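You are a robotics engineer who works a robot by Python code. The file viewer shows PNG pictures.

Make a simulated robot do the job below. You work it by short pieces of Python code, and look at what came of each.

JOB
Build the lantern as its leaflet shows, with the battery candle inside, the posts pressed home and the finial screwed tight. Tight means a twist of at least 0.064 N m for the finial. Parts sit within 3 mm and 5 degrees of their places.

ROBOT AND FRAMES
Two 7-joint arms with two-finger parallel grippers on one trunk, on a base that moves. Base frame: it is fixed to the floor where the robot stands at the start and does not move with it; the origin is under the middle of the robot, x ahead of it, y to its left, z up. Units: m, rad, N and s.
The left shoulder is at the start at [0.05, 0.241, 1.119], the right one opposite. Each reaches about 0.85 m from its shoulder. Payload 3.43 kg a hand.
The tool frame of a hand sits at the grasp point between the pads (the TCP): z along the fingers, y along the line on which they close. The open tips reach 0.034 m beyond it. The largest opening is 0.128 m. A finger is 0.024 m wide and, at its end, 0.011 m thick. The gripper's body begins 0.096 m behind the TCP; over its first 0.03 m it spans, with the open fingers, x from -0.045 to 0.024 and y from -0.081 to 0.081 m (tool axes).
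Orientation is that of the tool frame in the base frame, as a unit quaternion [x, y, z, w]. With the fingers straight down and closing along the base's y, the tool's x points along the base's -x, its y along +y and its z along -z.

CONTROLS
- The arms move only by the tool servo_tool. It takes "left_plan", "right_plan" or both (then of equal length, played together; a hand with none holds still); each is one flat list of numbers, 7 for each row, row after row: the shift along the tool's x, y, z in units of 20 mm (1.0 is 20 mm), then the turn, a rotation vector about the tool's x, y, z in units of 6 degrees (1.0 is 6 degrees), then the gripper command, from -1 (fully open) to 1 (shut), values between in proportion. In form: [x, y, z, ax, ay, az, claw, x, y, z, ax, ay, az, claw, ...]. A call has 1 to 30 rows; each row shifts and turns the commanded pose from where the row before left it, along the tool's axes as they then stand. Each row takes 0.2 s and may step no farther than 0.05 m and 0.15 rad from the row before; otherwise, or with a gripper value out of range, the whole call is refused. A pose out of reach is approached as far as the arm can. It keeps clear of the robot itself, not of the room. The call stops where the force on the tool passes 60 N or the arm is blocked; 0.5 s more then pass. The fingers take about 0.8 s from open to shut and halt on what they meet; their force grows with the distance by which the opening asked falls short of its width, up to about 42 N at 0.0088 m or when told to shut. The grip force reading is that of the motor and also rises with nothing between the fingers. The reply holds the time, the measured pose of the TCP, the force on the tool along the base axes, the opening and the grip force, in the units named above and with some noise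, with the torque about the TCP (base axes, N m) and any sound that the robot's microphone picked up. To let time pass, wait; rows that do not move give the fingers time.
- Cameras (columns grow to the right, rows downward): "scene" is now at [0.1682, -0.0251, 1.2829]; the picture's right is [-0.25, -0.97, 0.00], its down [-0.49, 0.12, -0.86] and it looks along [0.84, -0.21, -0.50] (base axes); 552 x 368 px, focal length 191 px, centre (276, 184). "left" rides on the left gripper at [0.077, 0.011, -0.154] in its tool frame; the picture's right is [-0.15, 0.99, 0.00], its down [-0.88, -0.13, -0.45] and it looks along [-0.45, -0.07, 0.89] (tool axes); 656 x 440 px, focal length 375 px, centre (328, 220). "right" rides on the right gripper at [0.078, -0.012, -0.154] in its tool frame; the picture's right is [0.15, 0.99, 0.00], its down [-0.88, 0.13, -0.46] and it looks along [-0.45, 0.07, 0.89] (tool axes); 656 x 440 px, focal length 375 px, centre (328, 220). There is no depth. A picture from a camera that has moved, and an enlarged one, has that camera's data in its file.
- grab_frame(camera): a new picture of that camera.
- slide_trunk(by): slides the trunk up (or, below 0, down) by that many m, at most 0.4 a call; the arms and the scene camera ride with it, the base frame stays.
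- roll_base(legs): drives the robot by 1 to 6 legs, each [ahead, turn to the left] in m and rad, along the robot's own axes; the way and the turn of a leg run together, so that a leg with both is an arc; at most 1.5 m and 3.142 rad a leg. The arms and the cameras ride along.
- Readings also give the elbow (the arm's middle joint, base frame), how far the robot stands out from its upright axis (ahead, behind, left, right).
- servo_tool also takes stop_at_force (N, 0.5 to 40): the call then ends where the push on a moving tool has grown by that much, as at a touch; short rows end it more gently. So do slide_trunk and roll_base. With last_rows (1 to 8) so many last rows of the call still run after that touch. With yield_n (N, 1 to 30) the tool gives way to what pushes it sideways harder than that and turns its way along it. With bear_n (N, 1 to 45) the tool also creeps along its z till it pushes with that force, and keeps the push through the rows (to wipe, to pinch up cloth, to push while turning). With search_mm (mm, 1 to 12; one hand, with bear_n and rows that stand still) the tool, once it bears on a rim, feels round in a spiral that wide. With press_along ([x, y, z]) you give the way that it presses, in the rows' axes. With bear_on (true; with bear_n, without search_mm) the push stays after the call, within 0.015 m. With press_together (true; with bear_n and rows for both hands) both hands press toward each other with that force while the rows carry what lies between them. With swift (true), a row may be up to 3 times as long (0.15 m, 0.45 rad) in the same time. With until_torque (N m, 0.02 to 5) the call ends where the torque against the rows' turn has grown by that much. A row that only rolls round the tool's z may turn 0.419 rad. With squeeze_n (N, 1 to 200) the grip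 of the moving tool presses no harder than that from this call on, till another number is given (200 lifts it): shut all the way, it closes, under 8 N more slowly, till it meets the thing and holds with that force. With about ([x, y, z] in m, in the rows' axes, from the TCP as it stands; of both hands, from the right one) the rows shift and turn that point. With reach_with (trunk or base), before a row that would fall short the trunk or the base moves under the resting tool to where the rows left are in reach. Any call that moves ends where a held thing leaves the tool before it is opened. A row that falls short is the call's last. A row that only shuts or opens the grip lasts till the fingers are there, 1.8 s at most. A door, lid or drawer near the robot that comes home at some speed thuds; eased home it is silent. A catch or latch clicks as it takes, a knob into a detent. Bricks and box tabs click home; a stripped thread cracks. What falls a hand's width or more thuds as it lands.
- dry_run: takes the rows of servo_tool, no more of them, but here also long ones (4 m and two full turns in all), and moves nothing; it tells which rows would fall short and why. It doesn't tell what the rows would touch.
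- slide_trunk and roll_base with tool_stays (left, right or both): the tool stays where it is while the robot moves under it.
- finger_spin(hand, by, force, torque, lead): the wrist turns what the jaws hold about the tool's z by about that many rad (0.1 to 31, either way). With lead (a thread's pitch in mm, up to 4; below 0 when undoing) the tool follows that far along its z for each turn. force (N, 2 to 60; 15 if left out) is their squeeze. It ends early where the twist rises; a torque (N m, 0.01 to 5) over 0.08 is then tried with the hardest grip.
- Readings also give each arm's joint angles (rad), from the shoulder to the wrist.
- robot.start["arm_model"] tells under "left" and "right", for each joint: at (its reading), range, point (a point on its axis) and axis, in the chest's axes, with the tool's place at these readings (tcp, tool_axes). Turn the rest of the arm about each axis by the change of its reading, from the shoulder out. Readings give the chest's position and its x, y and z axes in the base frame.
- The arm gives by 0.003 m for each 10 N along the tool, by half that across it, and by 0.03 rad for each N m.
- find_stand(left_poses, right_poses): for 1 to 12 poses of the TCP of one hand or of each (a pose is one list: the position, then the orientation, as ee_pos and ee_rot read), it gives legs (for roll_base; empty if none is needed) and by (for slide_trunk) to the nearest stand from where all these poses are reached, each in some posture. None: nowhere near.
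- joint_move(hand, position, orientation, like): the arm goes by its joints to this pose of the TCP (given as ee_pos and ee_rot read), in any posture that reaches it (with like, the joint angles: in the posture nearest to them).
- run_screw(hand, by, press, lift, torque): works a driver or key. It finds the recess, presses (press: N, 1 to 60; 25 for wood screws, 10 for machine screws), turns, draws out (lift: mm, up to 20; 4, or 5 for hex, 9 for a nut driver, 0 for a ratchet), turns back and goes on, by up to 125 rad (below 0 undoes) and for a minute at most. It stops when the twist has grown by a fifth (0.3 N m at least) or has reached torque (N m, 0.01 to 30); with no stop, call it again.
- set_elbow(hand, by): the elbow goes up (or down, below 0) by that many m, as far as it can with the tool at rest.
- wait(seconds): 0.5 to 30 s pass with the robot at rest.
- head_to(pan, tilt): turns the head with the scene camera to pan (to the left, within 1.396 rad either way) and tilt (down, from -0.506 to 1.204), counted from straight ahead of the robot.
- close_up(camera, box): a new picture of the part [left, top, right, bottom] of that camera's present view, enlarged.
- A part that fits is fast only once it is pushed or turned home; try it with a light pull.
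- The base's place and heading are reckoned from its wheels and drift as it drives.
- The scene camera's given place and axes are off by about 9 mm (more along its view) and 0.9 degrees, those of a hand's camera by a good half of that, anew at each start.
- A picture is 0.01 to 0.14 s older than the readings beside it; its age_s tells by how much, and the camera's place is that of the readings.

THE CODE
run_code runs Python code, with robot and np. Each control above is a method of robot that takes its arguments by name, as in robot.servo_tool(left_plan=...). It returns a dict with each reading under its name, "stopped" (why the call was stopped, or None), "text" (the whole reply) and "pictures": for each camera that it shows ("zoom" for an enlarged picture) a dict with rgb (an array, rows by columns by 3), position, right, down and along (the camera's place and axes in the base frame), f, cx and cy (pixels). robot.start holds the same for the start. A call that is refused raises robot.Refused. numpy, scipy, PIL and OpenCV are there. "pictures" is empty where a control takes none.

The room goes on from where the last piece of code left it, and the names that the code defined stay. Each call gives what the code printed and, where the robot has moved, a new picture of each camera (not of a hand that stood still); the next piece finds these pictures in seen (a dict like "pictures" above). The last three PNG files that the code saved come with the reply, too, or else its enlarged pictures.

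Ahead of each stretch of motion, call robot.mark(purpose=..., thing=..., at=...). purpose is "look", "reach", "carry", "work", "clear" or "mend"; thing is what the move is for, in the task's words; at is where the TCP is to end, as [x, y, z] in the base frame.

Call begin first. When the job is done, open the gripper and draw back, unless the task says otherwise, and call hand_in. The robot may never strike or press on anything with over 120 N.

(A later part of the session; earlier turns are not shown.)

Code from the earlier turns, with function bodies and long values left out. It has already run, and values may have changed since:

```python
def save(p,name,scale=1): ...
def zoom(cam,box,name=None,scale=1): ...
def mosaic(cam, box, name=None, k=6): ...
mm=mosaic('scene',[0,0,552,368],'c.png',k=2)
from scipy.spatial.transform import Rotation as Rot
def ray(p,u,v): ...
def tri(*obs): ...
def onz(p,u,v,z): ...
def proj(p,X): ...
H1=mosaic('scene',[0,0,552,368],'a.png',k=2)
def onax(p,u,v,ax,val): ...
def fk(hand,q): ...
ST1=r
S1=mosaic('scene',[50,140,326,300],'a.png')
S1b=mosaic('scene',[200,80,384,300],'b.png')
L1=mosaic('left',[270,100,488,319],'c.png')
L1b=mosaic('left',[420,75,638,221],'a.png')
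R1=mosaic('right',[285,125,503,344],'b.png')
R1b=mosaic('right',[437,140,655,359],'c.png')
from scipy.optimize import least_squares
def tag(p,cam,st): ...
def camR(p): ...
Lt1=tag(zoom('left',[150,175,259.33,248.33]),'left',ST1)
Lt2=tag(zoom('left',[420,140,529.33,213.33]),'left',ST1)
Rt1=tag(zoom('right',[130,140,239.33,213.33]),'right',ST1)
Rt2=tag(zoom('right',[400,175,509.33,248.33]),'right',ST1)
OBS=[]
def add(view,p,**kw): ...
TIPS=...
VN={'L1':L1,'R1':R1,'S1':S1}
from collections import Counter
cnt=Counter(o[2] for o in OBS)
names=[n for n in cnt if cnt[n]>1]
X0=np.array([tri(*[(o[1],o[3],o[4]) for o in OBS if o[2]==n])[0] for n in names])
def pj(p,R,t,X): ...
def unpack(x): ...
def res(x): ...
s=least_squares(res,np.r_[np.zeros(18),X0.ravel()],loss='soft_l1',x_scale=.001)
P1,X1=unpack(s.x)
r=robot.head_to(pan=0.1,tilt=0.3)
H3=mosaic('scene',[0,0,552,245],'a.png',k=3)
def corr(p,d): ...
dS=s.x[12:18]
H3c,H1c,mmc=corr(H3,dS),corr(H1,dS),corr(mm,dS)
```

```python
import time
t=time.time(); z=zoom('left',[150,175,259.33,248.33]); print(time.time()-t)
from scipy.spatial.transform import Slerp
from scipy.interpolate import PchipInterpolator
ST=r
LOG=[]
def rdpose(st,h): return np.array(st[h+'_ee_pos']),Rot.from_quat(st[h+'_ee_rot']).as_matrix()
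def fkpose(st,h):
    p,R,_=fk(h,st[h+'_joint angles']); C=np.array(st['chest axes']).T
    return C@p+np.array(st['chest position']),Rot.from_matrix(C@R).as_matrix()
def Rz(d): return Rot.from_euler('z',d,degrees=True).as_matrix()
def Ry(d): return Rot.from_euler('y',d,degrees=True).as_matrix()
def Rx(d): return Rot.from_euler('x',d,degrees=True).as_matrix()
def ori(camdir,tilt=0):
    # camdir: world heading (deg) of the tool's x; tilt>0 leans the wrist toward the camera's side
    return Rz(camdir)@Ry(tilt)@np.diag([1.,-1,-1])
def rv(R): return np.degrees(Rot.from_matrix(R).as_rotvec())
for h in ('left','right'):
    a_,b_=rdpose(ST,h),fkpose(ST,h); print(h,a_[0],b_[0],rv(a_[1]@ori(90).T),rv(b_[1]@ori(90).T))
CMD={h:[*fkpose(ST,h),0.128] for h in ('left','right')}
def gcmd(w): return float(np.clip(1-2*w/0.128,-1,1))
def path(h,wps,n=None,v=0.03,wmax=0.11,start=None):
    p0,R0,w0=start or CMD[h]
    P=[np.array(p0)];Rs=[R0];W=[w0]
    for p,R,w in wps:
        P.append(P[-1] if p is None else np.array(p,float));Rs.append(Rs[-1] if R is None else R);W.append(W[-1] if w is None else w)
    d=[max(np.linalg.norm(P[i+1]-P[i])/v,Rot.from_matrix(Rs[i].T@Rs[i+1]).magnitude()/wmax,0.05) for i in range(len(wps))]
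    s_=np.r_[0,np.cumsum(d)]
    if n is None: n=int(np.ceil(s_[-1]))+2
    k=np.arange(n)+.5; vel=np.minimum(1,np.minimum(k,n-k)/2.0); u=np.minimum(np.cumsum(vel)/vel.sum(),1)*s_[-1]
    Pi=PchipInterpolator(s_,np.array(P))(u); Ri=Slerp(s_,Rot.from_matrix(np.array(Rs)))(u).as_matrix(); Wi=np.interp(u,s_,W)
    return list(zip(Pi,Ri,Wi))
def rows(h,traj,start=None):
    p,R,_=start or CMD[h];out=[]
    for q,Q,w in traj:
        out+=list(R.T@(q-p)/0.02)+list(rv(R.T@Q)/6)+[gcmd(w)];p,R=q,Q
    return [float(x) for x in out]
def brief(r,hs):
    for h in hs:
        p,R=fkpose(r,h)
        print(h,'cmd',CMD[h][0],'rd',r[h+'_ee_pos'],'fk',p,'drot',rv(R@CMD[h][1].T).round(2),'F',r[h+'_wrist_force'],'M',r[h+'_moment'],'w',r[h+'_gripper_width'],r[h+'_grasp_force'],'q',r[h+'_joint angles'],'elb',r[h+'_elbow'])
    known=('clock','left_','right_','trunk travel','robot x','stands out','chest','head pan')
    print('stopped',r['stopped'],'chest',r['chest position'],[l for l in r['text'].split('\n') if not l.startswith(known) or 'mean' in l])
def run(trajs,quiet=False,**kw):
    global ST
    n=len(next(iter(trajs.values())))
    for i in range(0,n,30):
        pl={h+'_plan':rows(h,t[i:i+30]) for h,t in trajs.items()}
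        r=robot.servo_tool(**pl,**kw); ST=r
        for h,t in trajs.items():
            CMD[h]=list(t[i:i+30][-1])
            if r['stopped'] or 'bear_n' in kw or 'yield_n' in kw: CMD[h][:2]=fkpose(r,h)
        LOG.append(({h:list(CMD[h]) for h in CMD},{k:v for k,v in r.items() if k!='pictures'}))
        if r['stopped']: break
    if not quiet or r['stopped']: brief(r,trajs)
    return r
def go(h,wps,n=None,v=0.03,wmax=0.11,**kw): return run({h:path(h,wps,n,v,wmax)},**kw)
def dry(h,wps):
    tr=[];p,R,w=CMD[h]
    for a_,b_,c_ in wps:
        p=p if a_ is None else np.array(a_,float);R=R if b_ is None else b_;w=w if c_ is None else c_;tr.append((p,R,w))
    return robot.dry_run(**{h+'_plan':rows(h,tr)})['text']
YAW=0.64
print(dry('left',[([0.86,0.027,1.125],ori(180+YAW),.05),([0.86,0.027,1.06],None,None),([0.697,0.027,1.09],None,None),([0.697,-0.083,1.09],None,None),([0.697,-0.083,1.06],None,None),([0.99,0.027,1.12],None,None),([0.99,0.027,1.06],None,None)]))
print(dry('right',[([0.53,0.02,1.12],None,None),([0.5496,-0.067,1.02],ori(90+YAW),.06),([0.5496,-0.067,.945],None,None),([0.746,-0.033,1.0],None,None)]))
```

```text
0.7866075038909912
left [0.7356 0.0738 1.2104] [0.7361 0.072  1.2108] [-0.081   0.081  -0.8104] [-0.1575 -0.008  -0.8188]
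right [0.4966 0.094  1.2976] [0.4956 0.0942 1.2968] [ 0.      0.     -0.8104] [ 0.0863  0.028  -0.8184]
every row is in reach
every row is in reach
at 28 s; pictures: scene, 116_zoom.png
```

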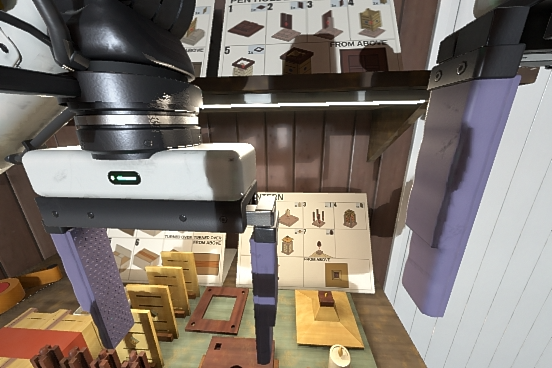

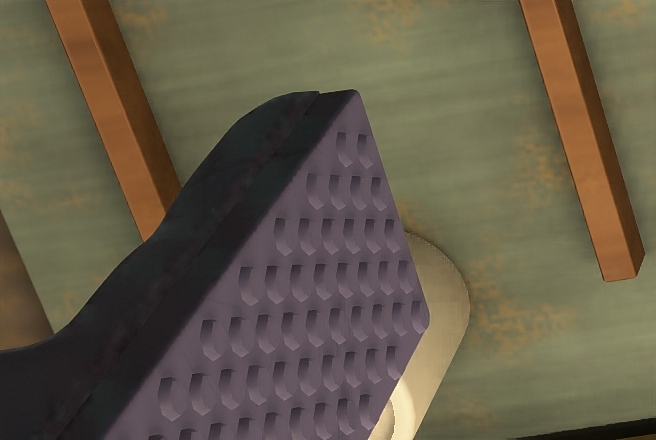

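```python
robot.mark(purpose='reach',thing='battery candle',at=[0.5496,-0.067,1.02])
robot.head_to(pan=0.3,tilt=0.8)
tr=path('right',[([0.525,0.03,1.13],None,0.09),([0.5496,-0.067,1.02],ori(90+YAW),.06)],n=18)
tl=path('left',[([0.96,0.04,1.15],ori(180+YAW),.045)],n=18)
r=run({'left':tl,'right':tr})
```

```text
left cmd [0.96 0.04 1.15] rd [0.9612, 0.0419, 1.1495] fk [0.9614 0.0405 1.1508] drot [-0.02  0.22  0.07] F [0.0, 0.9, -0.2] M [0.03, 0.01, 0.0] w 0.0465 0.0 q [2.323, 1.25, -1.677, 2.065, -1.045, 1.976, -0.63] elb [1.1677, 0.2189, 1.2576]
right cmd [ 0.5496 -0.067   1.02  ] rd [0.5501, -0.0684, 1.0199] fk [ 0.5513 -0.0687  1.0207] drot [ 0.03 -0.04 -0.02] F [0.2, -0.2, 0.7] M [0.02, 0.02, 0.0] w 0.0608 0.0 q [2.047, 0.436, -1.913, 1.761, 1.976, -1.377, 1.185] elb [0.2845, 0.0567, 1.3069]
stopped None chest [0.642, 0.3614, 1.1802] ["left joints allow a turn about the tool's z of: [2.269, -3.665]", "right joints allow a turn about the tool's z of: [2.269, -4.189]"]
at 34 s; pictures: scene, right, left
```

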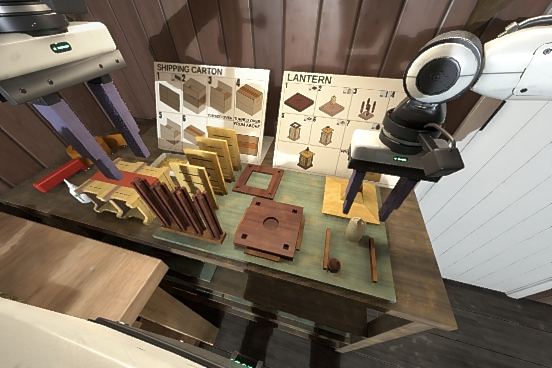

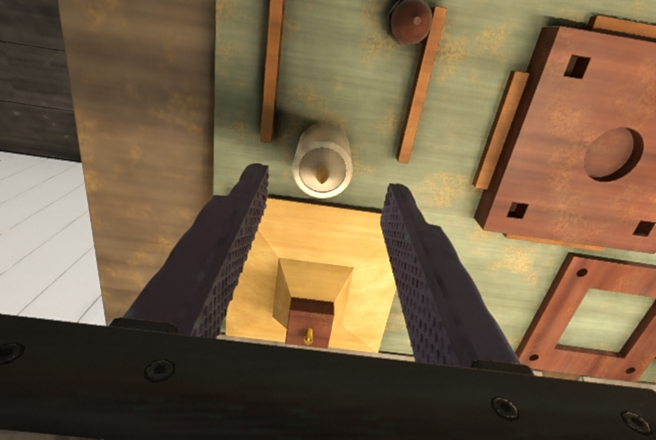

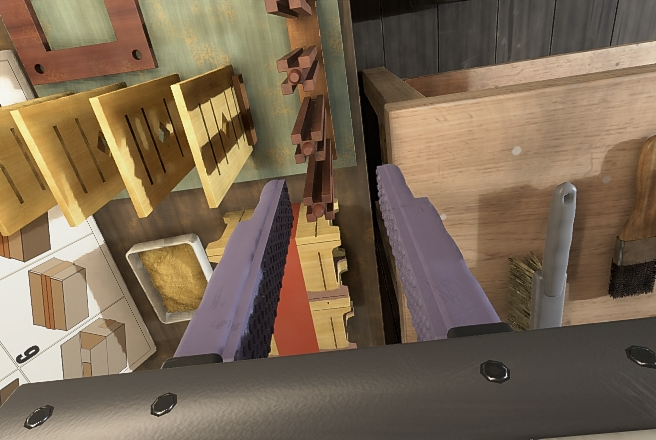

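```python
ST2=ST
S2=tag(mosaic('scene',[120,110,396,290],'a.png'),'scene',ST)
R2=tag(mosaic('right',[240,0,656,385],'b.png',k=3),'right',ST)
L2=tag(mosaic('left',[0,0,437,290],'c.png',k=4.5),'left',ST)
print(R2['rgb'].shape,L2['rgb'].shape)
```

```text
(1320, 1312, 3) (1320, 1968, 3)
at 34 s; pictures: a.png, b.png, c.png
```

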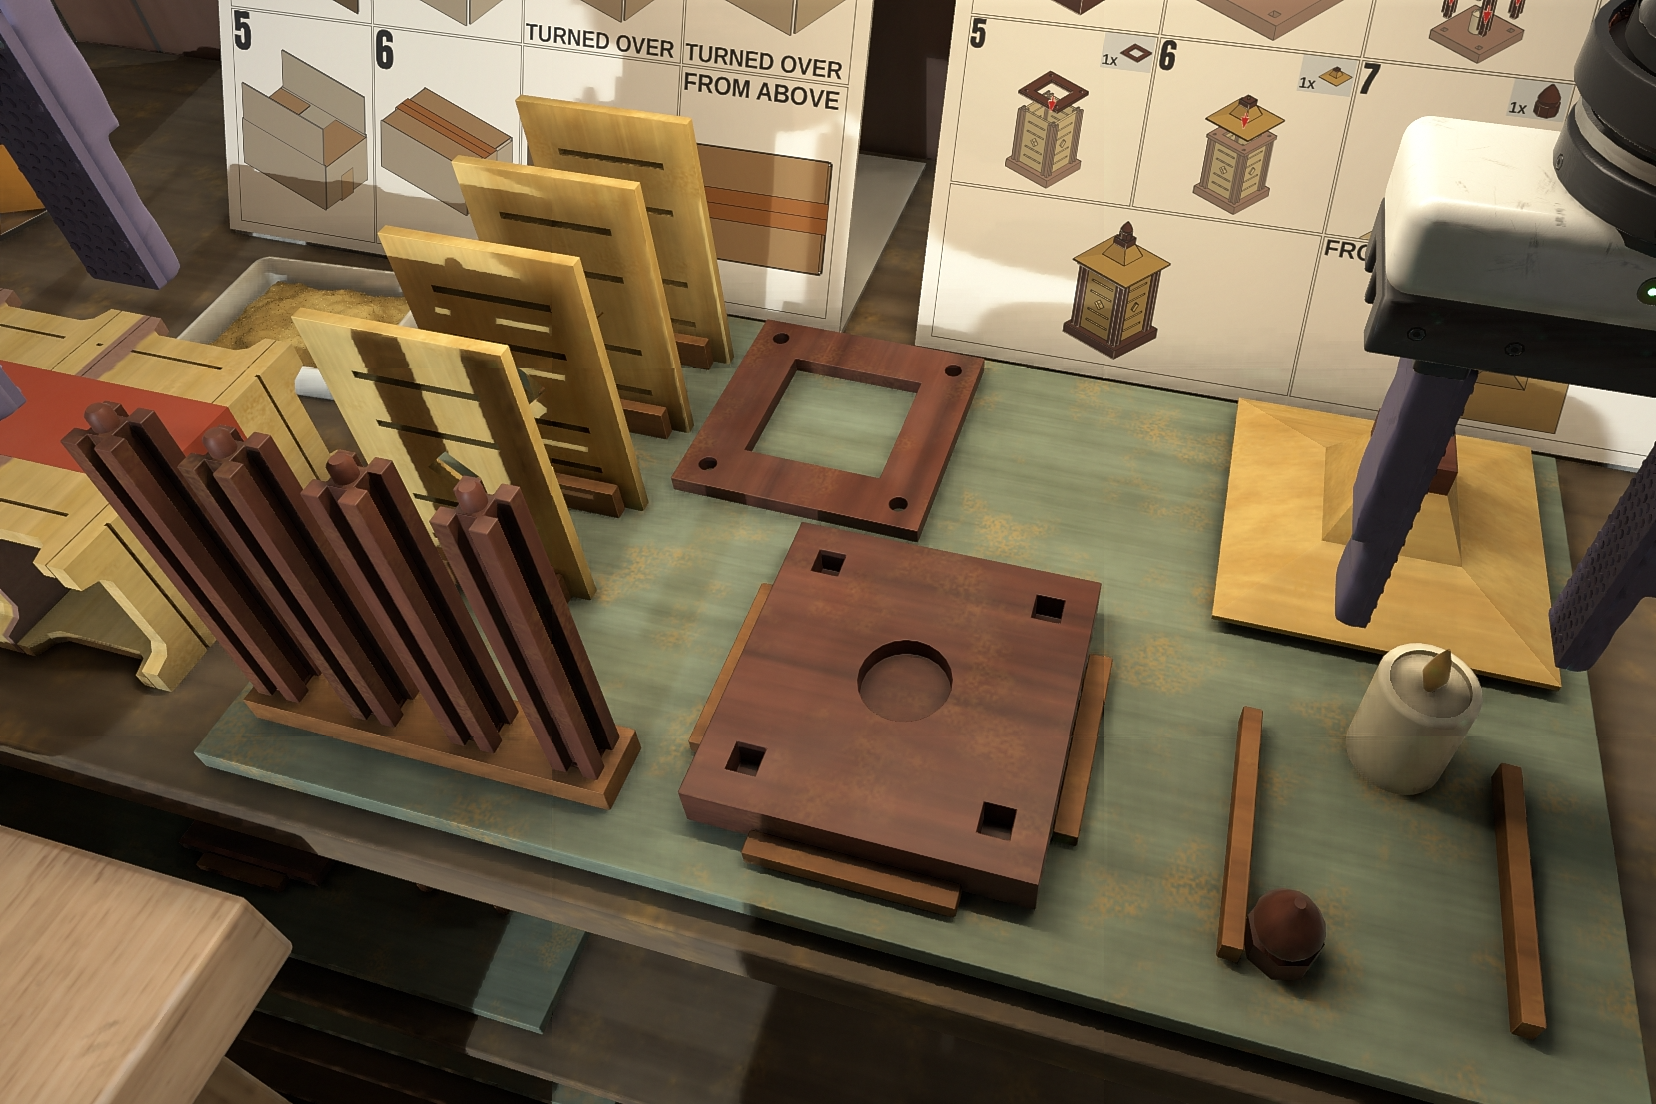

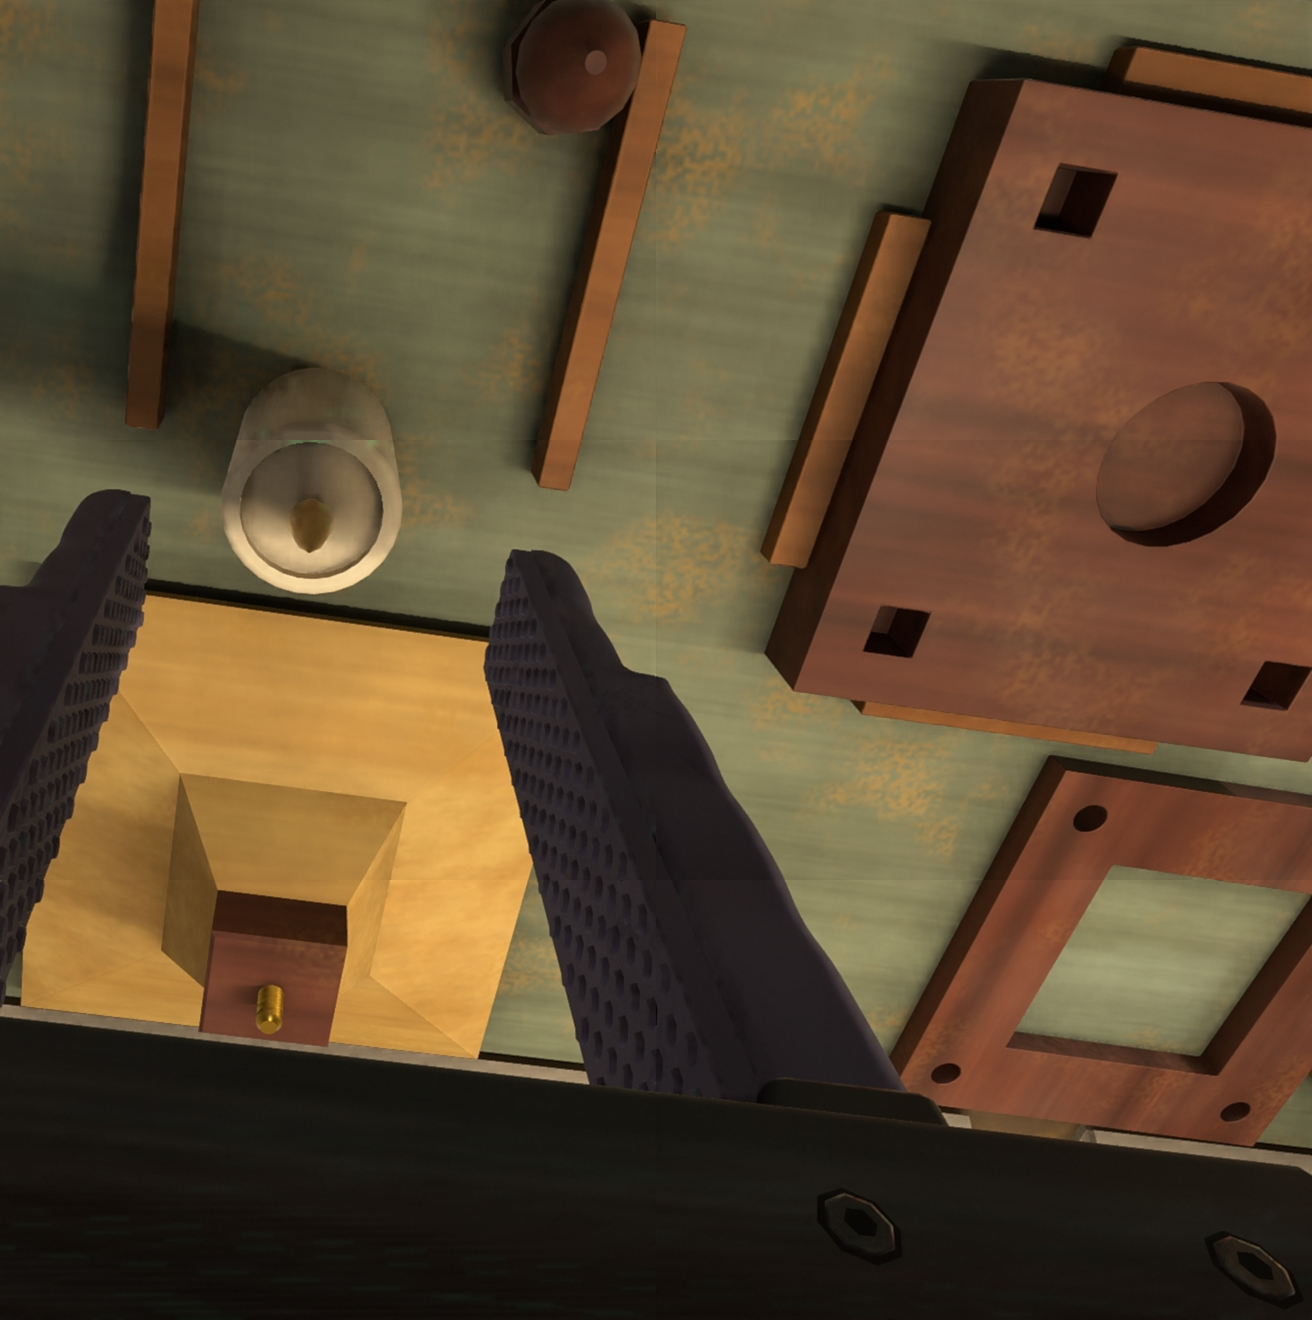

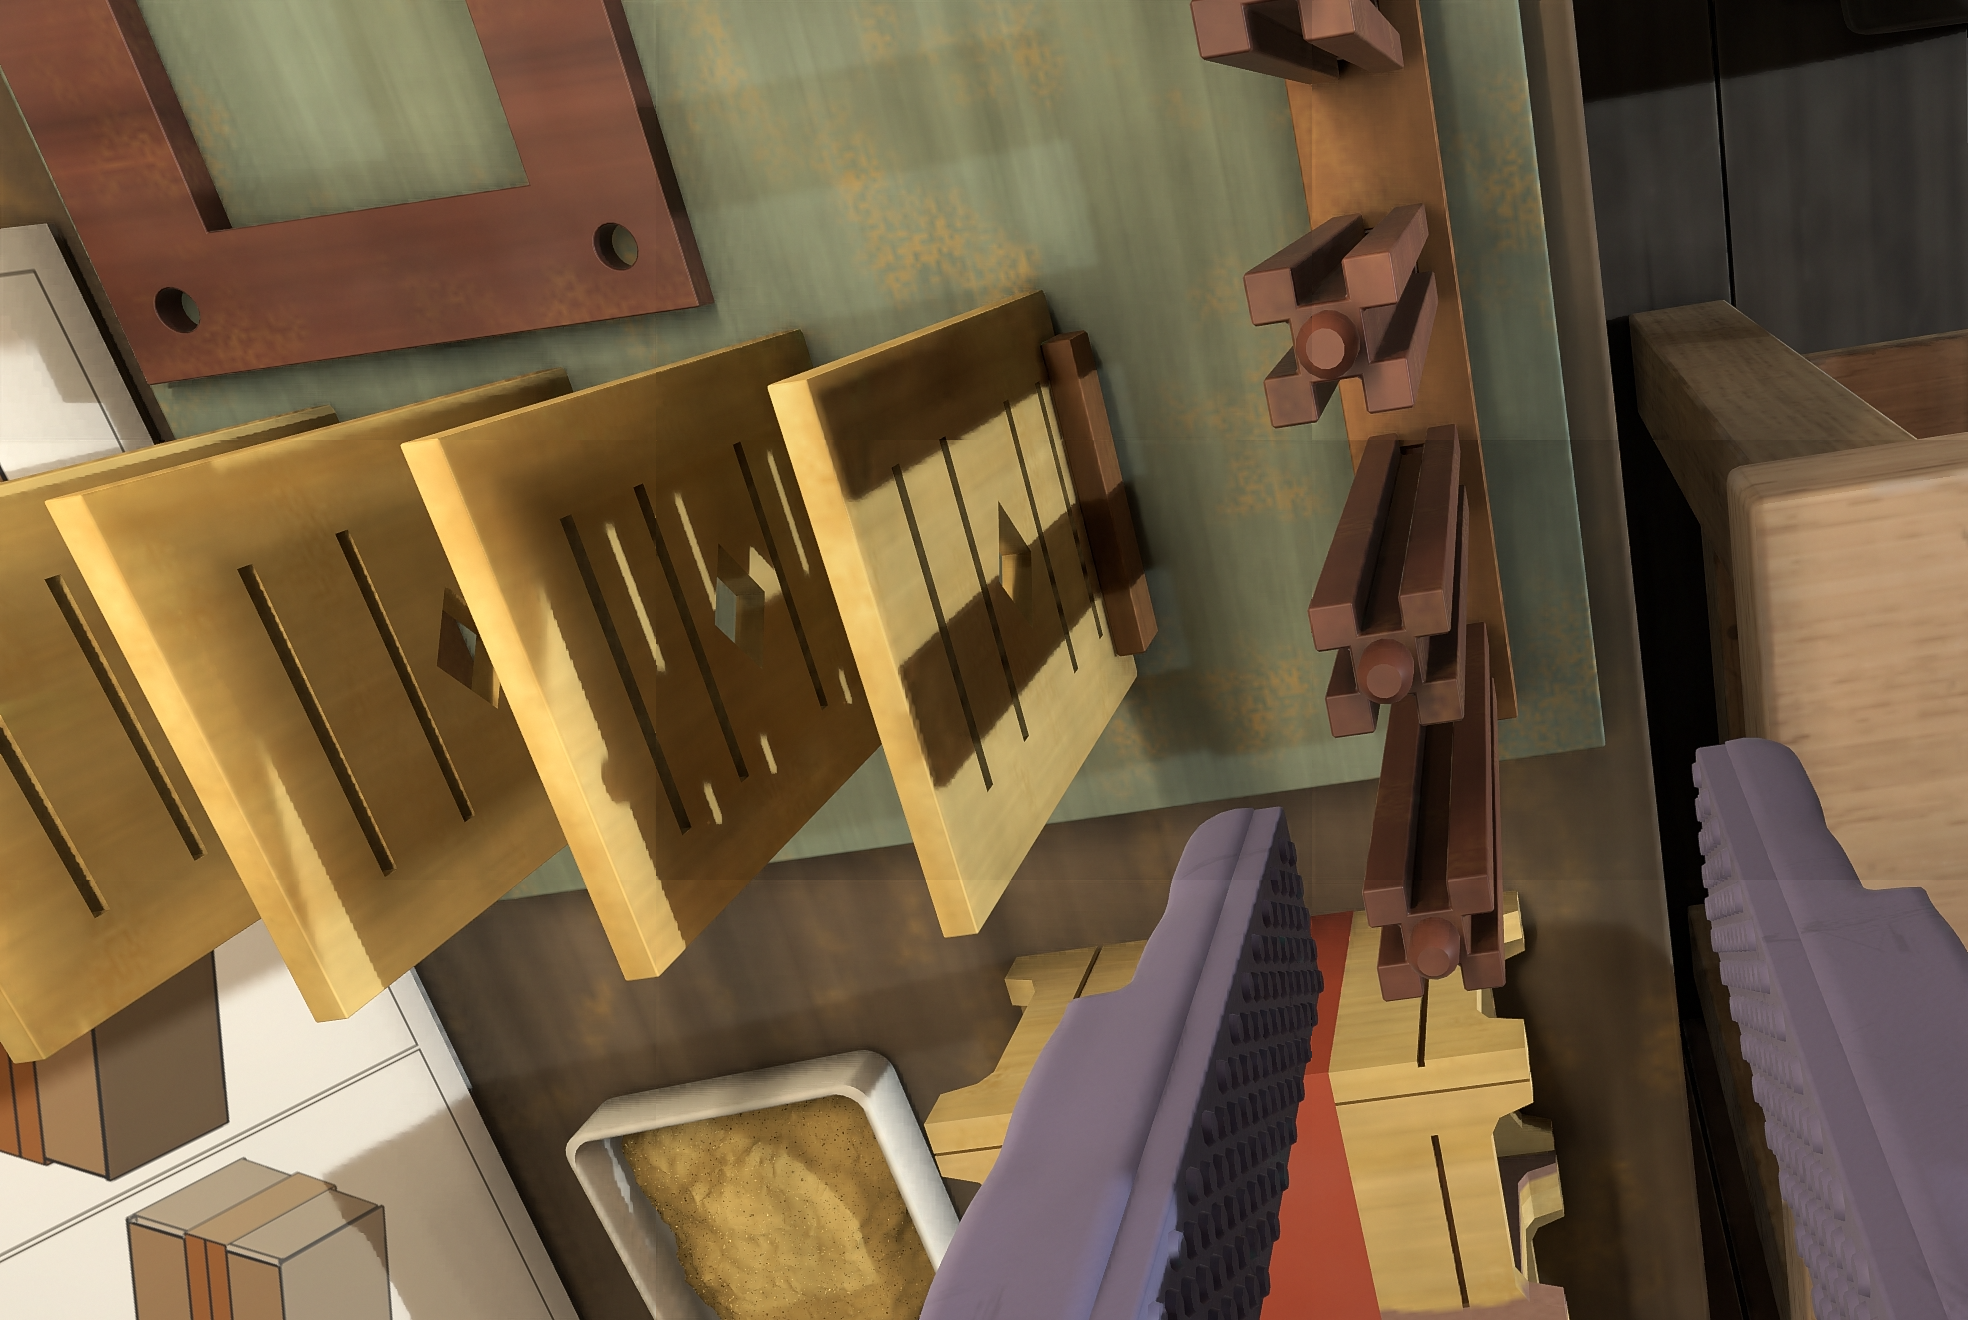

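```python
S2b=tag(mosaic('scene',[265,25,541,209],'a.png'),'scene',ST)
```

```text
at 34 s; pictures: a.png
```

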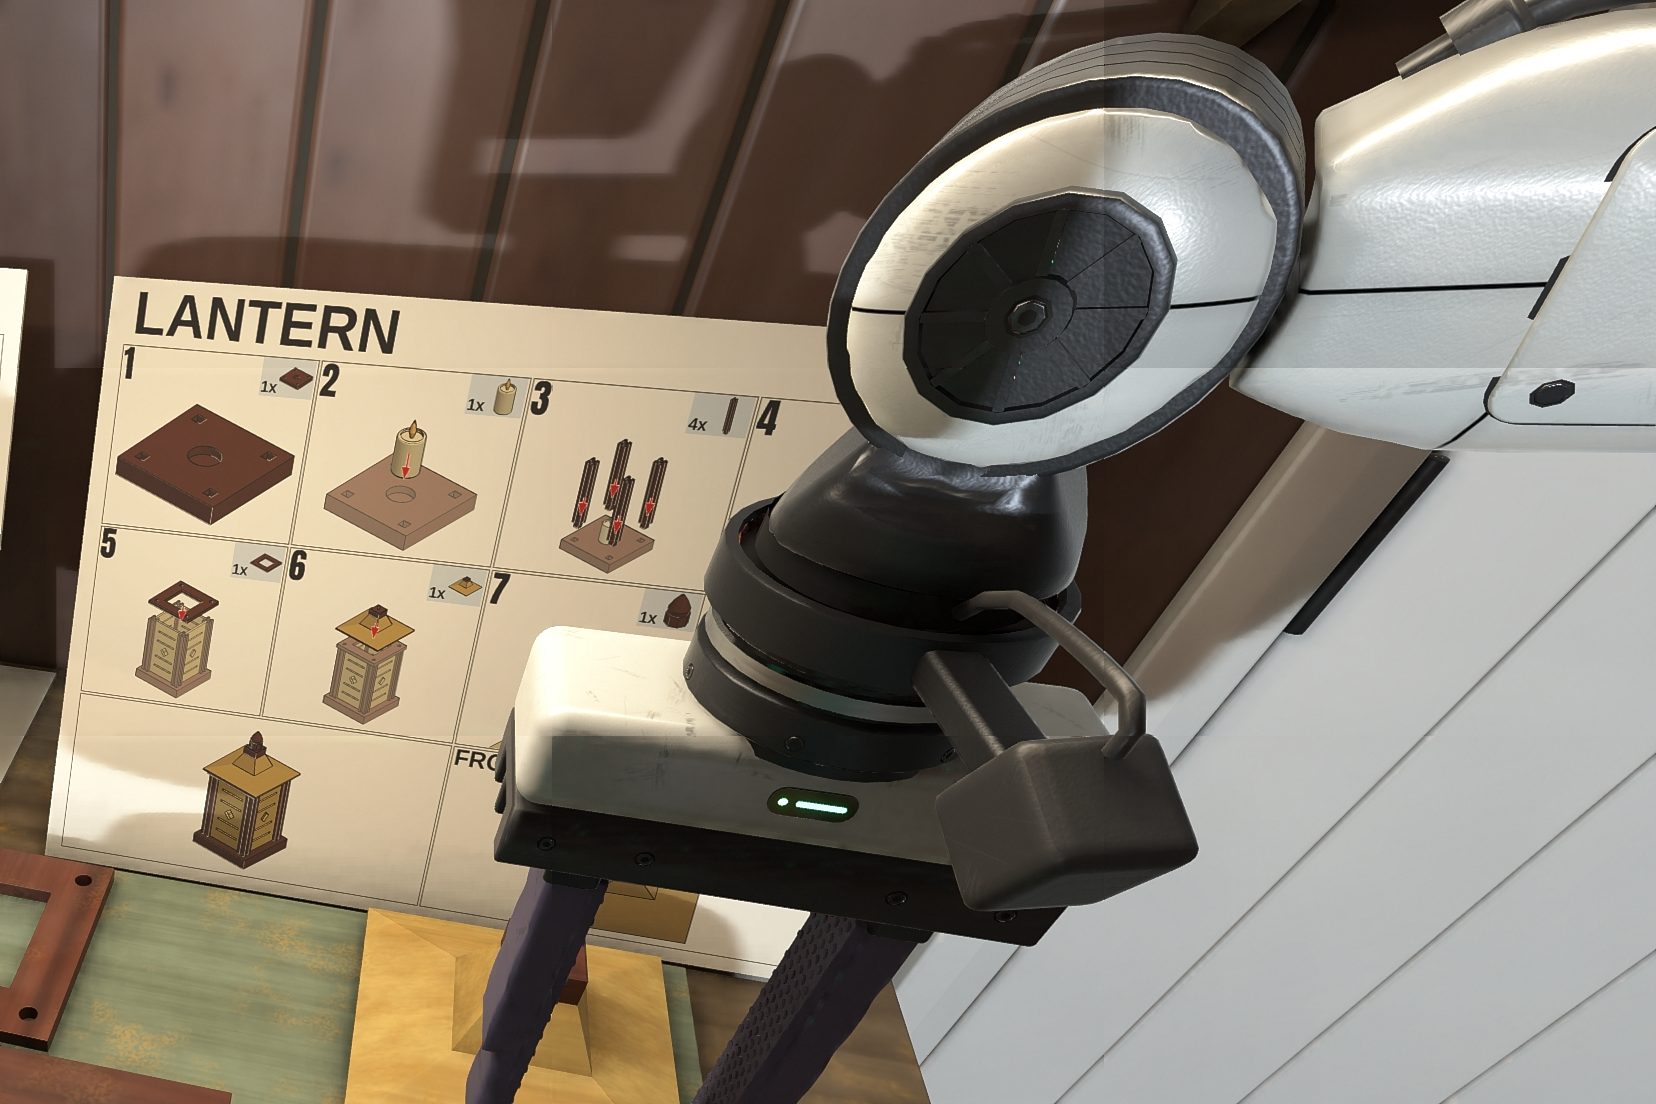

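```python
add('S2',S2,b_mp=(1037,884),b_pp=(679,793),b_pm=(801,523),b_mm=(1101,583),b0_mp=(1034,908),b0_pp=(688,817),
 smp_mm=(1017,809),smp_pm=(984,801),smp_pp=(975,831),smp_mp=(1009,839),spp_pm=(736,741),spp_mm=(767,748),spp_mp=(757,776),spp_pp=(725,768),
 spm_pm=(818,550),spm_mm=(846,556),spm_mp=(838,577),spm_pp=(810,570),smm_pm=(1036,594),smm_mm=(1065,600),smm_mp=(1060,623),smm_pp=(1031,616),
 f_mp=(918,529),f_pp=(671,478),f_pm=(767,320),f_mm=(985,359),h_mp=(898,503),h_pp=(708,463),h_pm=(781,338),h_mm=(953,370),
 i_mp=(882,477),i_pp=(745,449),i_pm=(796,359),i_mm=(921,382),r_pp=(1212,616),r_mp=(1561,686),r_pm=(1238,399),r_mm=(1531,451),fin=(1301,903),flame=(1449,650),cand=(1430,683),
 p1_mp=(489,536),p1_pp=(430,522),p1_mm=(522,488),p2_mp=(357,505),p2_pp=(301,492),p2_mm=(393,461),p3_mp=(230,478),p3_pp=(177,466),p3_mm=(271,435),p4_mp=(112,453),p4_pp=(61,440),p4_mm=(155,410),
 rack_mp=(603,793),rack_mm=(635,731),rack_pp=(244,699),
 n1_mp=(504,355),n1_mm=(509,345),n1_pp=(291,318),n1_pm=(297,309),n2_mp=(575,265),n2_mm=(579,257),n2_pp=(378,233),n2_pm=(383,226),n3_mp=(638,189),n3_mm=(641,183),n3_pp=(452,162),n3_pm=(456,156),n4_mp=(689,124),n4_pp=(515,101),n4_pm=(518,96),n1b=(591,599),mat_pp=(194,752))
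add('S1',S1,n1_mp=(600,350),n1_mm=(606,338),n2_mp=(673,239),n2_mm=(678,229),n3_mp=(735,147),n3_mm=(739,139),n3_pp=(517,146),n4_mp=(787,70),n4_pp=(587,69),p4_mp=(102,548),p4_pp=(33,547),p4_mm=(168,490),n1b=(758,589),mat_pp=(286,871),rack_pp=(344,796))
add('R2',R2,b_mp=(1024,80),b_mm=(794,690),b0_mp=(970,82),smp_mp=(1059,163),smp_pp=(1117,171),smp_pm=(1091,238),smp_mm=(1034,230),smm_mp=(881,606),smm_pp=(931,611),smm_pm=(913,657),smm_mm=(863,651),spm_mp=(1264,660),spm_mm=(1240,704),spm_pm=(1288,711),
 f_mp=(1063,770),h_mp=(1090,818),h_mm=(945,1073),h_pm=(1235,1111),i_mp=(1112,865),i_mm=(1006,1047),i_pm=(1217,1075),f_pm=(1253,1145),fin=(595,62),flame=(310,549),cand=(311,510),stud=(269,1023),k_mp=(213,931),k_pp=(347,946),k_pm=(328,1046),k_mm=(199,1031),r_pm=(477,1058),r_mm=(21,1005))
add('L2',L2,f_pp=(698,305),f_pm=(130,387),h_pp=(616,246),h_pm=(177,310),i_pp=(529,184),i_pm=(208,232),
 p2_mp=(1391,252),p2_pp=(1415,405),p2_pm=(1271,427),p2_mm=(1244,275),p3_mp=(1445,589),p3_pp=(1464,718),p3_pm=(1331,737),p3_mm=(1309,608),p4_mp=(1489,876),p4_pp=(1505,985),p4_pm=(1382,1001),p4_mm=(1364,892),p1_pm=(1201,58),
 n1_mp=(805,379),n1_mm=(768,385),n1_pp=(977,934),n1_pm=(945,938),n2_mp=(438,439),n2_mm=(401,444),n2_pp=(658,976),n2_pm=(626,980),n3_mp=(82,495),n3_mm=(46,500),n3_pp=(347,1019),n3_pm=(316,1023),n4_pp=(44,1059),n4_pm=(14,1063),n1b=(1043,291),mat_pp=(1603,744),rack_pp=(1514,718),peg2=(1325,348),peg3=(1384,679),peg4=(1434,960))
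add('L1',L1b,peg2=(758,517),peg3=(1104,462),rack_pp=(901,92))
add('S2',S2,peg2=(341,457),peg3=(217,432),peg4=(99,408))
def nomount(h):
    sg=1 if h=='left' else -1
    t=np.array([0.0775,0.0115*sg,-0.154]); z=np.array([-0.4508,-0.0664*sg,0.8901]);z/=np.linalg.norm(z); x=np.array([-0.1462*sg,0.9893,0]);x-=z*(x@z);x/=np.linalg.norm(x)
    return np.stack([x,np.cross(z,x),z],1),t
CH=[]
def chestxy():
    return np.mean([l[1]['chest position'][:2] for l in LOG]+[l[1]['robot x, y, heading'][:2] for l in LOG[:1]]+[ST1['chest position'][:2]],0)
def fusedtool(h,st,p=None):
    a_,b_=rdpose(st,h),fkpose(st,h); b0=b_[0].copy(); b0[:2]+=chestxy()-st['chest position'][:2]
    ps=[a_[0],b0];Rs=[a_[1],b_[1]]
    if p is not None:
        Rm,tm=nomount(h); R=camR(p)@Rm.T; ps.append(p['position']-R@tm);Rs.append(R)
    return np.mean(ps,0),Rot.from_matrix(np.array(Rs)).mean().as_matrix()
VIEWS={}
def addview(name,p,st):
    c=p['cam']
    if c=='scene': VIEWS[name]=(c,camR(p),np.array(p['position']))
    else:
        t,R=fusedtool(c,st,p);Rm,tm=nomount(c);VIEWS[name]=(c,R@Rm,t+R@tm)
for n,p,st in [('L1',L1,ST1),('R1',R1,ST1),('S1',S1,ST1),('L2',L2,ST2),('R2',R2,ST2),('S2',S2,ST2)]: addview(n,p,st)
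TIPS['left']+=[(L2,1282,806,1,-1),(L2,1697,748,1,1)]
TIPS['right']+=[(R2,150,495,1,-1),(R2,512,548,1,1)]
CAMS=['left','right','scene']
def app(R,t,d): return R@Rot.from_rotvec(d[:3]).as_matrix(),t+R@d[3:]
LEVEL=[['b_mp','b_pp','b_pm','b_mm']+[f's{a}_{b}' for a in ('mp','pp','pm','mm') for b in ('mp','pp','pm','mm')],[f'{a}_{b}' for a in 'fhi' for b in ('mp','pp','pm','mm')],['r_mp','r_pp','r_pm','r_mm'],['k_mp','k_pp','k_pm','k_mm']]
def BA():
    global MT,VP,XP,FG
    cnt=Counter(o[2] for o in OBS); names=[n for n in cnt if cnt[n]>1]; vn=list(VIEWS)
    X0=np.array([tri(*[(o[1],o[3],o[4]) for o in OBS if o[2]==n])[0] for n in names])
    ob=[o for o in OBS if o[2] in names]; vi=np.array([vn.index(o[0]) for o in ob]); pi=np.array([names.index(o[2]) for o in ob])
    K=np.array([[o[1]['f'],o[1]['cx'],o[1]['cy'],o[3],o[4]] for o in ob]); nv=len(vn)
    def up(x):
        M=dict(zip(CAMS,x[:18].reshape(3,6))); D=x[21:21+6*nv].reshape(-1,6)
        V=[app(*app(*VIEWS[v][1:],D[i]),M[VIEWS[v][0]]) for i,v in enumerate(vn)]
        return M,x[18:21],D,V,x[21+6*nv:].reshape(-1,3)
    def res(x):
        M,g,D,V,X=up(x); R=np.array([v[0] for v in V])[vi]; t=np.array([v[1] for v in V])[vi]
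        c=np.einsum('ni,nij->nj',X[pi]-t,R); r=[((K[:,1:3]+K[:,:1]*c[:,:2]/c[:,2:]-K[:,3:])/0.8).ravel()]
        for c_ in CAMS:
            s_=1 if c_=='scene' else .55; r+=[M[c_][:3]/(.01*s_),M[c_][3:]/(.006*s_)]
        r+=[(D[:,:3]/.001).ravel(),(D[:,3:]/.0006).ravel(),g/np.array([.001,.001,.0005])]
        for h in TIPS:
            Rm,tm=app(*nomount(h),M[h])
            for p,u,w,sx,sy in TIPS[h]: r.append((pj(p,Rm,tm,[sx*(.012+g[0]),sy*(p['w']/2+g[1]),.034+g[2]])-(u,w))/3)
        for gr in LEVEL:
            z=X[[names.index(n) for n in gr],2]; r.append((z-z.mean())/.0002)
        return np.concatenate(r)
    s=least_squares(res,np.r_[np.zeros(21+6*nv),X0.ravel()],loss='soft_l1',f_scale=2,x_scale=.001)
    MT,FG,D,V,X=up(s.x); VP=dict(zip(vn,V)); XP=dict(zip(names,X))
    e=np.linalg.norm(s.fun[:2*len(ob)].reshape(-1,2),axis=1)*.8
    print('rms',np.sqrt(np.mean(e**2)),[(ob[i][0],ob[i][2],round(e[i],1)) for i in np.argsort(-e)[:5]]); print(MT,FG); print(D*1000)
BA()
for n in XP:
    if not n.startswith('s') or n=='stud': print(n,XP[n])
for a_ in ('mp','pp','pm','mm'):
    q=np.array([XP[f's{a_}_{b_}'] for b_ in ('mp','pp','pm','mm')]); print(a_,q.mean(0),np.linalg.norm(q-np.roll(q,1,0),axis=1))
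```

```text
rms 1.3998326163112895 [('L2', 'f_pm', np.float64(15.6)), ('S1', 'p4_mm', np.float64(6.6)), ('S2', 'n1_pm', np.float64(3.7)), ('S1', 'p3_mm', np.float64(3.7)), ('S2', 'n3_mp', np.float64(3.5))]
{'left': array([-0.0031,  0.0008, -0.0003, -0.0034, -0.0023,  0.0023]), 'right': array([ 0.0102, -0.0048, -0.0039,  0.0019, -0.0008,  0.0047]), 'scene': array([ 0.0034,  0.002 ,  0.0146,  0.0036,  0.0012, -0.0059])} [-0.0001  0.001  -0.0001]
[[-0.1719 -0.7161  0.0831 -0.0493  0.2019  0.5095]
 [-0.2924 -0.7183 -0.4706  0.0098 -0.1746 -0.1376]
 [-0.3043 -0.2636  0.1057  0.2491 -0.2094  0.2175]
 [-0.2664  0.6886 -0.5311 -0.1693  0.2687 -0.1276]
 [ 0.7968  0.6107  0.4171  0.149  -0.2233 -0.121 ]
 [ 0.3396  0.2844  0.0125 -0.2131  0.2226 -0.2738]]
b_mp [0.6759 0.0333 0.9165]
b_pp [0.8154 0.0348 0.9166]
b_pm [ 0.817  -0.1043  0.9167]
b_mm [ 0.6773 -0.106   0.9167]
f_mp [ 0.767  -0.1241  0.9034]
f_pp [ 0.8947 -0.1247  0.9035]
f_pm [ 0.8943 -0.2528  0.9035]
f_mm [ 0.7663 -0.2509  0.9036]
h_mp [ 0.7809 -0.1378  0.9036]
h_pp [ 0.881  -0.1382  0.9037]
h_pm [ 0.8804 -0.2384  0.9035]
h_mm [ 0.7802 -0.2378  0.9035]
i_mp [ 0.7946 -0.1519  0.9035]
i_pp [ 0.8668 -0.1523  0.9036]
i_pm [ 0.8664 -0.2244  0.9035]
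i_mm [ 0.7943 -0.224   0.9036]
r_pp [ 0.6277 -0.1108  0.9045]
b0_mp [0.676  0.0331 0.8949]
b0_pp [0.8156 0.0346 0.8949]
f0_mp [ 0.7672 -0.1246  0.8944]
f0_pp [ 0.8952 -0.1252  0.8946]
rack_mp [0.8459 0.04   0.9094]
rack_mm [0.8468 0.0114 0.9084]
p1_mp [0.851  0.0351 1.0582]
p1_pp [0.8703 0.0354 1.0586]
p1_mm [0.8512 0.0157 1.0585]
p2_mp [0.896  0.0358 1.0587]
p2_pp [0.9153 0.0359 1.059 ]
p2_mm [0.8962 0.0159 1.0586]
p3_mp [0.941  0.0365 1.059 ]
p3_pp [0.9604 0.0365 1.059 ]
p3_mm [0.9413 0.0165 1.0586]
r_mp [ 0.4834 -0.1125  0.9046]
r_pm [ 0.6295 -0.2549  0.9046]
r_mm [ 0.4848 -0.2562  0.9046]
k_mp [ 0.5405 -0.1683  0.9627]
k_pp [ 0.5722 -0.1676  0.9626]
k_pm [ 0.5728 -0.1994  0.9627]
k_mm [ 0.5406 -0.1997  0.9627]
fin [0.5878 0.022  0.9307]
flame [ 0.5482 -0.0683  0.9687]
stud [ 0.5564 -0.1832  0.9743]
cand [ 0.5482 -0.0685  0.9456]
p2_pm [0.9158 0.016  1.0585]
p3_pm [0.9609 0.0164 1.0587]
p4_mp [0.9864 0.0369 1.0587]
p4_pp [1.0055 0.037  1.0592]
p4_mm [0.9868 0.0169 1.0579]
rack_pp [1.0105 0.0413 0.9081]
n1_mp [ 0.9022 -0.052   1.0433]
n1_mm [ 0.9022 -0.0571  1.0442]
n1_pp [ 0.9919 -0.0507  1.0436]
n1_pm [ 0.9917 -0.056   1.0443]
n2_mp [ 0.903  -0.1079  1.0436]
n2_mm [ 0.9029 -0.1129  1.0447]
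n2_pp [ 0.9919 -0.1064  1.0445]
n2_pm [ 0.9916 -0.1114  1.0453]
n3_mp [ 0.9036 -0.164   1.0435]
n3_mm [ 0.9036 -0.169   1.0442]
n3_pp [ 0.9928 -0.1625  1.0444]
n3_pm [ 0.9925 -0.1673  1.0452]
n4_mp [ 0.8967 -0.2083  1.0518]
n4_pp [ 0.9933 -0.2184  1.0443]
n4_pm [ 0.9926 -0.2222  1.0459]
n1b [ 0.9022 -0.0509  0.8963]
mat_pp [1.0243 0.0626 0.8955]
peg2 [0.9058 0.0258 1.0667]
peg3 [0.9507 0.0265 1.067 ]
peg4 [0.996  0.0269 1.0664]
mp [0.6958 0.0138 0.9167] [0.0128 0.0128 0.0128 0.0127]
pp [0.7958 0.0148 0.9167] [0.0126 0.0129 0.0124 0.0126]
pm [ 0.797  -0.0851  0.9167] [0.0125 0.013  0.0124 0.0131]
mm [ 0.6969 -0.0863  0.9167] [0.0125 0.0127 0.0125 0.0129]
at 34 s; pictures: none, as the robot has not moved
```

```python
OBS=[o for o in OBS if (o[0],o[2]) not in [('L2','f_pm'),('S1','p4_mm'),('S1','p3_mm')]]
def toolfrom(h,RT):
    Rm,tm=app(*nomount(h),MT[h]); R=RT[0]@Rm.T; return RT[1]-R@tm,R
def cp(p,RT):
    q=dict(p);q['position']=RT[1];q['right'],q['down'],q['along']=RT[0].T;return q
for h,v in (('left','L2'),('right','R2')):
    t,R=toolfrom(h,VP[v]); print(h,t,rv(R@CMD[h][1].T)); CMD[h][:2]=t,R
q=cp(R2,VP['R2']); print('candle d',np.linalg.norm(onz(q,222,515,.9435)-onz(q,402,505,.9435)),(onz(q,222,515,.9435)+onz(q,402,505,.9435))/2)
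q=cp(L1,VP['L1']); print('well d',np.linalg.norm(onz(q,401,533,.9167)-onz(q,585,524,.9167)),(onz(q,401,533,.9167)+onz(q,585,524,.9167))/2)
q=cp(L2,VP['L2']); print('groove',[onz(q,u,v,1.0587) for u,v in [(1290,268),(1297,306),(1347,299),(1343,258),(1318,421),(1312,381),(1362,376),(1367,412)]])
C=np.array([0.7464,-0.0357]); ZM=0.8947; ZB=0.9167
robot.mark(purpose='reach',thing='battery candle',at=[0.5482,-0.0685,0.949])
go('right',[([0.5482,-0.0685,0.949],ori(90+YAW),0.055)],v=0.02)
r=go('right',[(None,None,0.0)],n=1,squeeze_n=15)
```

```text
left [0.9614 0.0413 1.1505] [0.0578 0.2144 0.0738]
right [ 0.551  -0.0681  1.0203] [ 0.0534 -0.0468  0.0024]
candle d 0.03800473889499736 [ 0.5483 -0.0691  0.9435]
well d 0.03917348870977155 [ 0.7463 -0.0353  0.9167]
groove [array([0.8961, 0.0221, 1.0587]), array([0.9009, 0.0222, 1.0587]), array([0.9009, 0.029 , 1.0587]), array([0.8959, 0.0293, 1.0587]), array([0.9158, 0.0224, 1.0587]), array([0.9105, 0.0225, 1.0587]), array([0.9108, 0.0294, 1.0587]), array([0.9155, 0.0293, 1.0587])]
right cmd [ 0.5482 -0.0685  0.949 ] rd [0.546, -0.0695, 0.9462] fk [ 0.5463 -0.0689  0.9477] drot [ 0.08 -0.02 -0.01] F [0.4, -1.0, 0.7] M [-0.03, -0.01, 0.01] w 0.0546 0.0 q [1.936, 0.426, -2.002, 1.791, 1.852, -1.244, 1.22] elb [0.2854, 0.0415, 1.2763]
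stopped None chest [0.6404, 0.3626, 1.1791] ["right joints allow a turn about the tool's z of: [2.094, -4.189]"]
right cmd [ 0.5482 -0.0685  0.949 ] rd [0.5459, -0.0695, 0.9461] fk [ 0.5457 -0.0688  0.9471] drot [ 0.13  0.07 -0.04] F [0.4, -0.7, -0.6] M [0.0, 0.01, 0.01] w 0.0368 12.6 q [1.936, 0.426, -2.004, 1.791, 1.852, -1.244, 1.22] elb [0.2854, 0.0415, 1.2763]
stopped None chest [0.6404, 0.3626, 1.1791] ['left_mean force: [-0.03, -0.01, 0.11]', 'right_mean force: [-0.1, 0.08, -0.24]', "right joints allow a turn about the tool's z of: [2.094, -4.189]"]
at 38 s; pictures: scene, right
```

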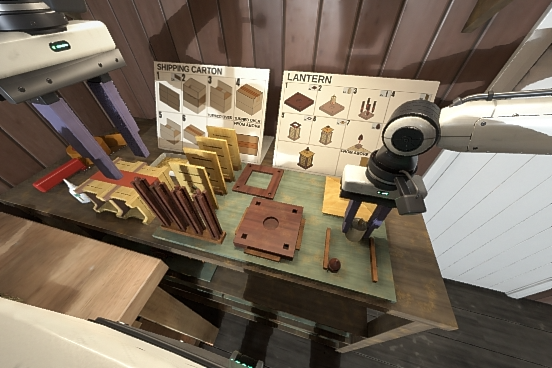

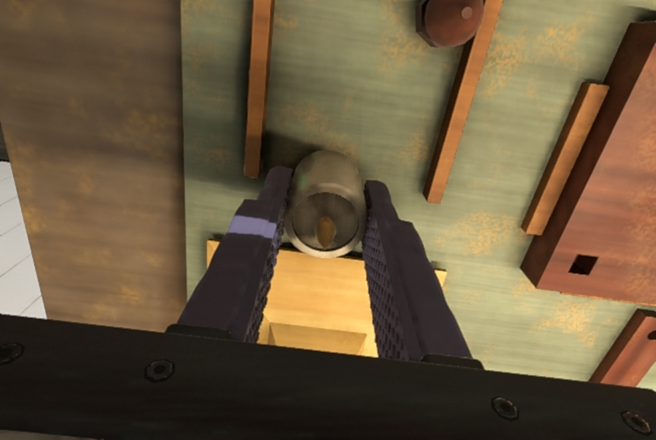

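```python
robot.mark(purpose='carry',thing='battery candle',at=[0.7464,-0.0357,0.962])
tg,_=fusedtool('right',ST,seen['right']); print(tg); CMD['right'][0]=tg
r=go('right',[([0.552,-0.068,0.985],None,None),([0.64,-0.054,1.0],None,None),([0.742,-0.0365,0.992],None,None),([0.7464,-0.0357,0.974],None,None)],v=0.025)
def campose(c,p,st=None):
    st=st or ST
    if c=='scene': return app(camR(p),np.array(p['position']),MT[c])
    t,R=fusedtool(c,st,p);Rm,tm=nomount(c);return app(R@Rm,t+R@tm,MT[c])
def look(c,X,nx=1,ny=1,k=6,name=None):
    p=robot.grab_frame(camera=c)['pictures'][c]; W,H=(552,368) if c=='scene' else (656,440)
    u,v=pj(p,*campose(c,p),X); w,h=nx*W/k,ny*H/k
    m=tag(mosaic(c,[u-w/2,v-h/2,u+w/2,v+h/2],name,k),c,ST); m['RT']=campose(c,m); m['st']=ST; return m
R3=look('right',[*C,ZB],2,2,3.5,'a.png'); S3=look('scene',[*C,ZB],1,1,6); save(S3,'b.png',2)
```

```text
[ 0.5462 -0.07    0.9468]
right cmd [ 0.7464 -0.0357  0.974 ] rd [0.7487, -0.0316, 0.9765] fk [ 0.7478 -0.0308  0.9763] drot [-0.24 -0.04 -0.07] F [0.2, 0.4, 0.6] M [-0.03, 0.01, -0.01] w 0.0368 12.4 q [1.937, -0.155, -1.866, 1.4, 1.998, -1.307, 1.419] elb [0.4624, 0.0289, 1.2788]
stopped None chest [0.6405, 0.3626, 1.1789] ["right joints allow a turn about the tool's z of: [1.745, -4.363]"]
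at 41 s; pictures: scene, right, a.png, b.png
```

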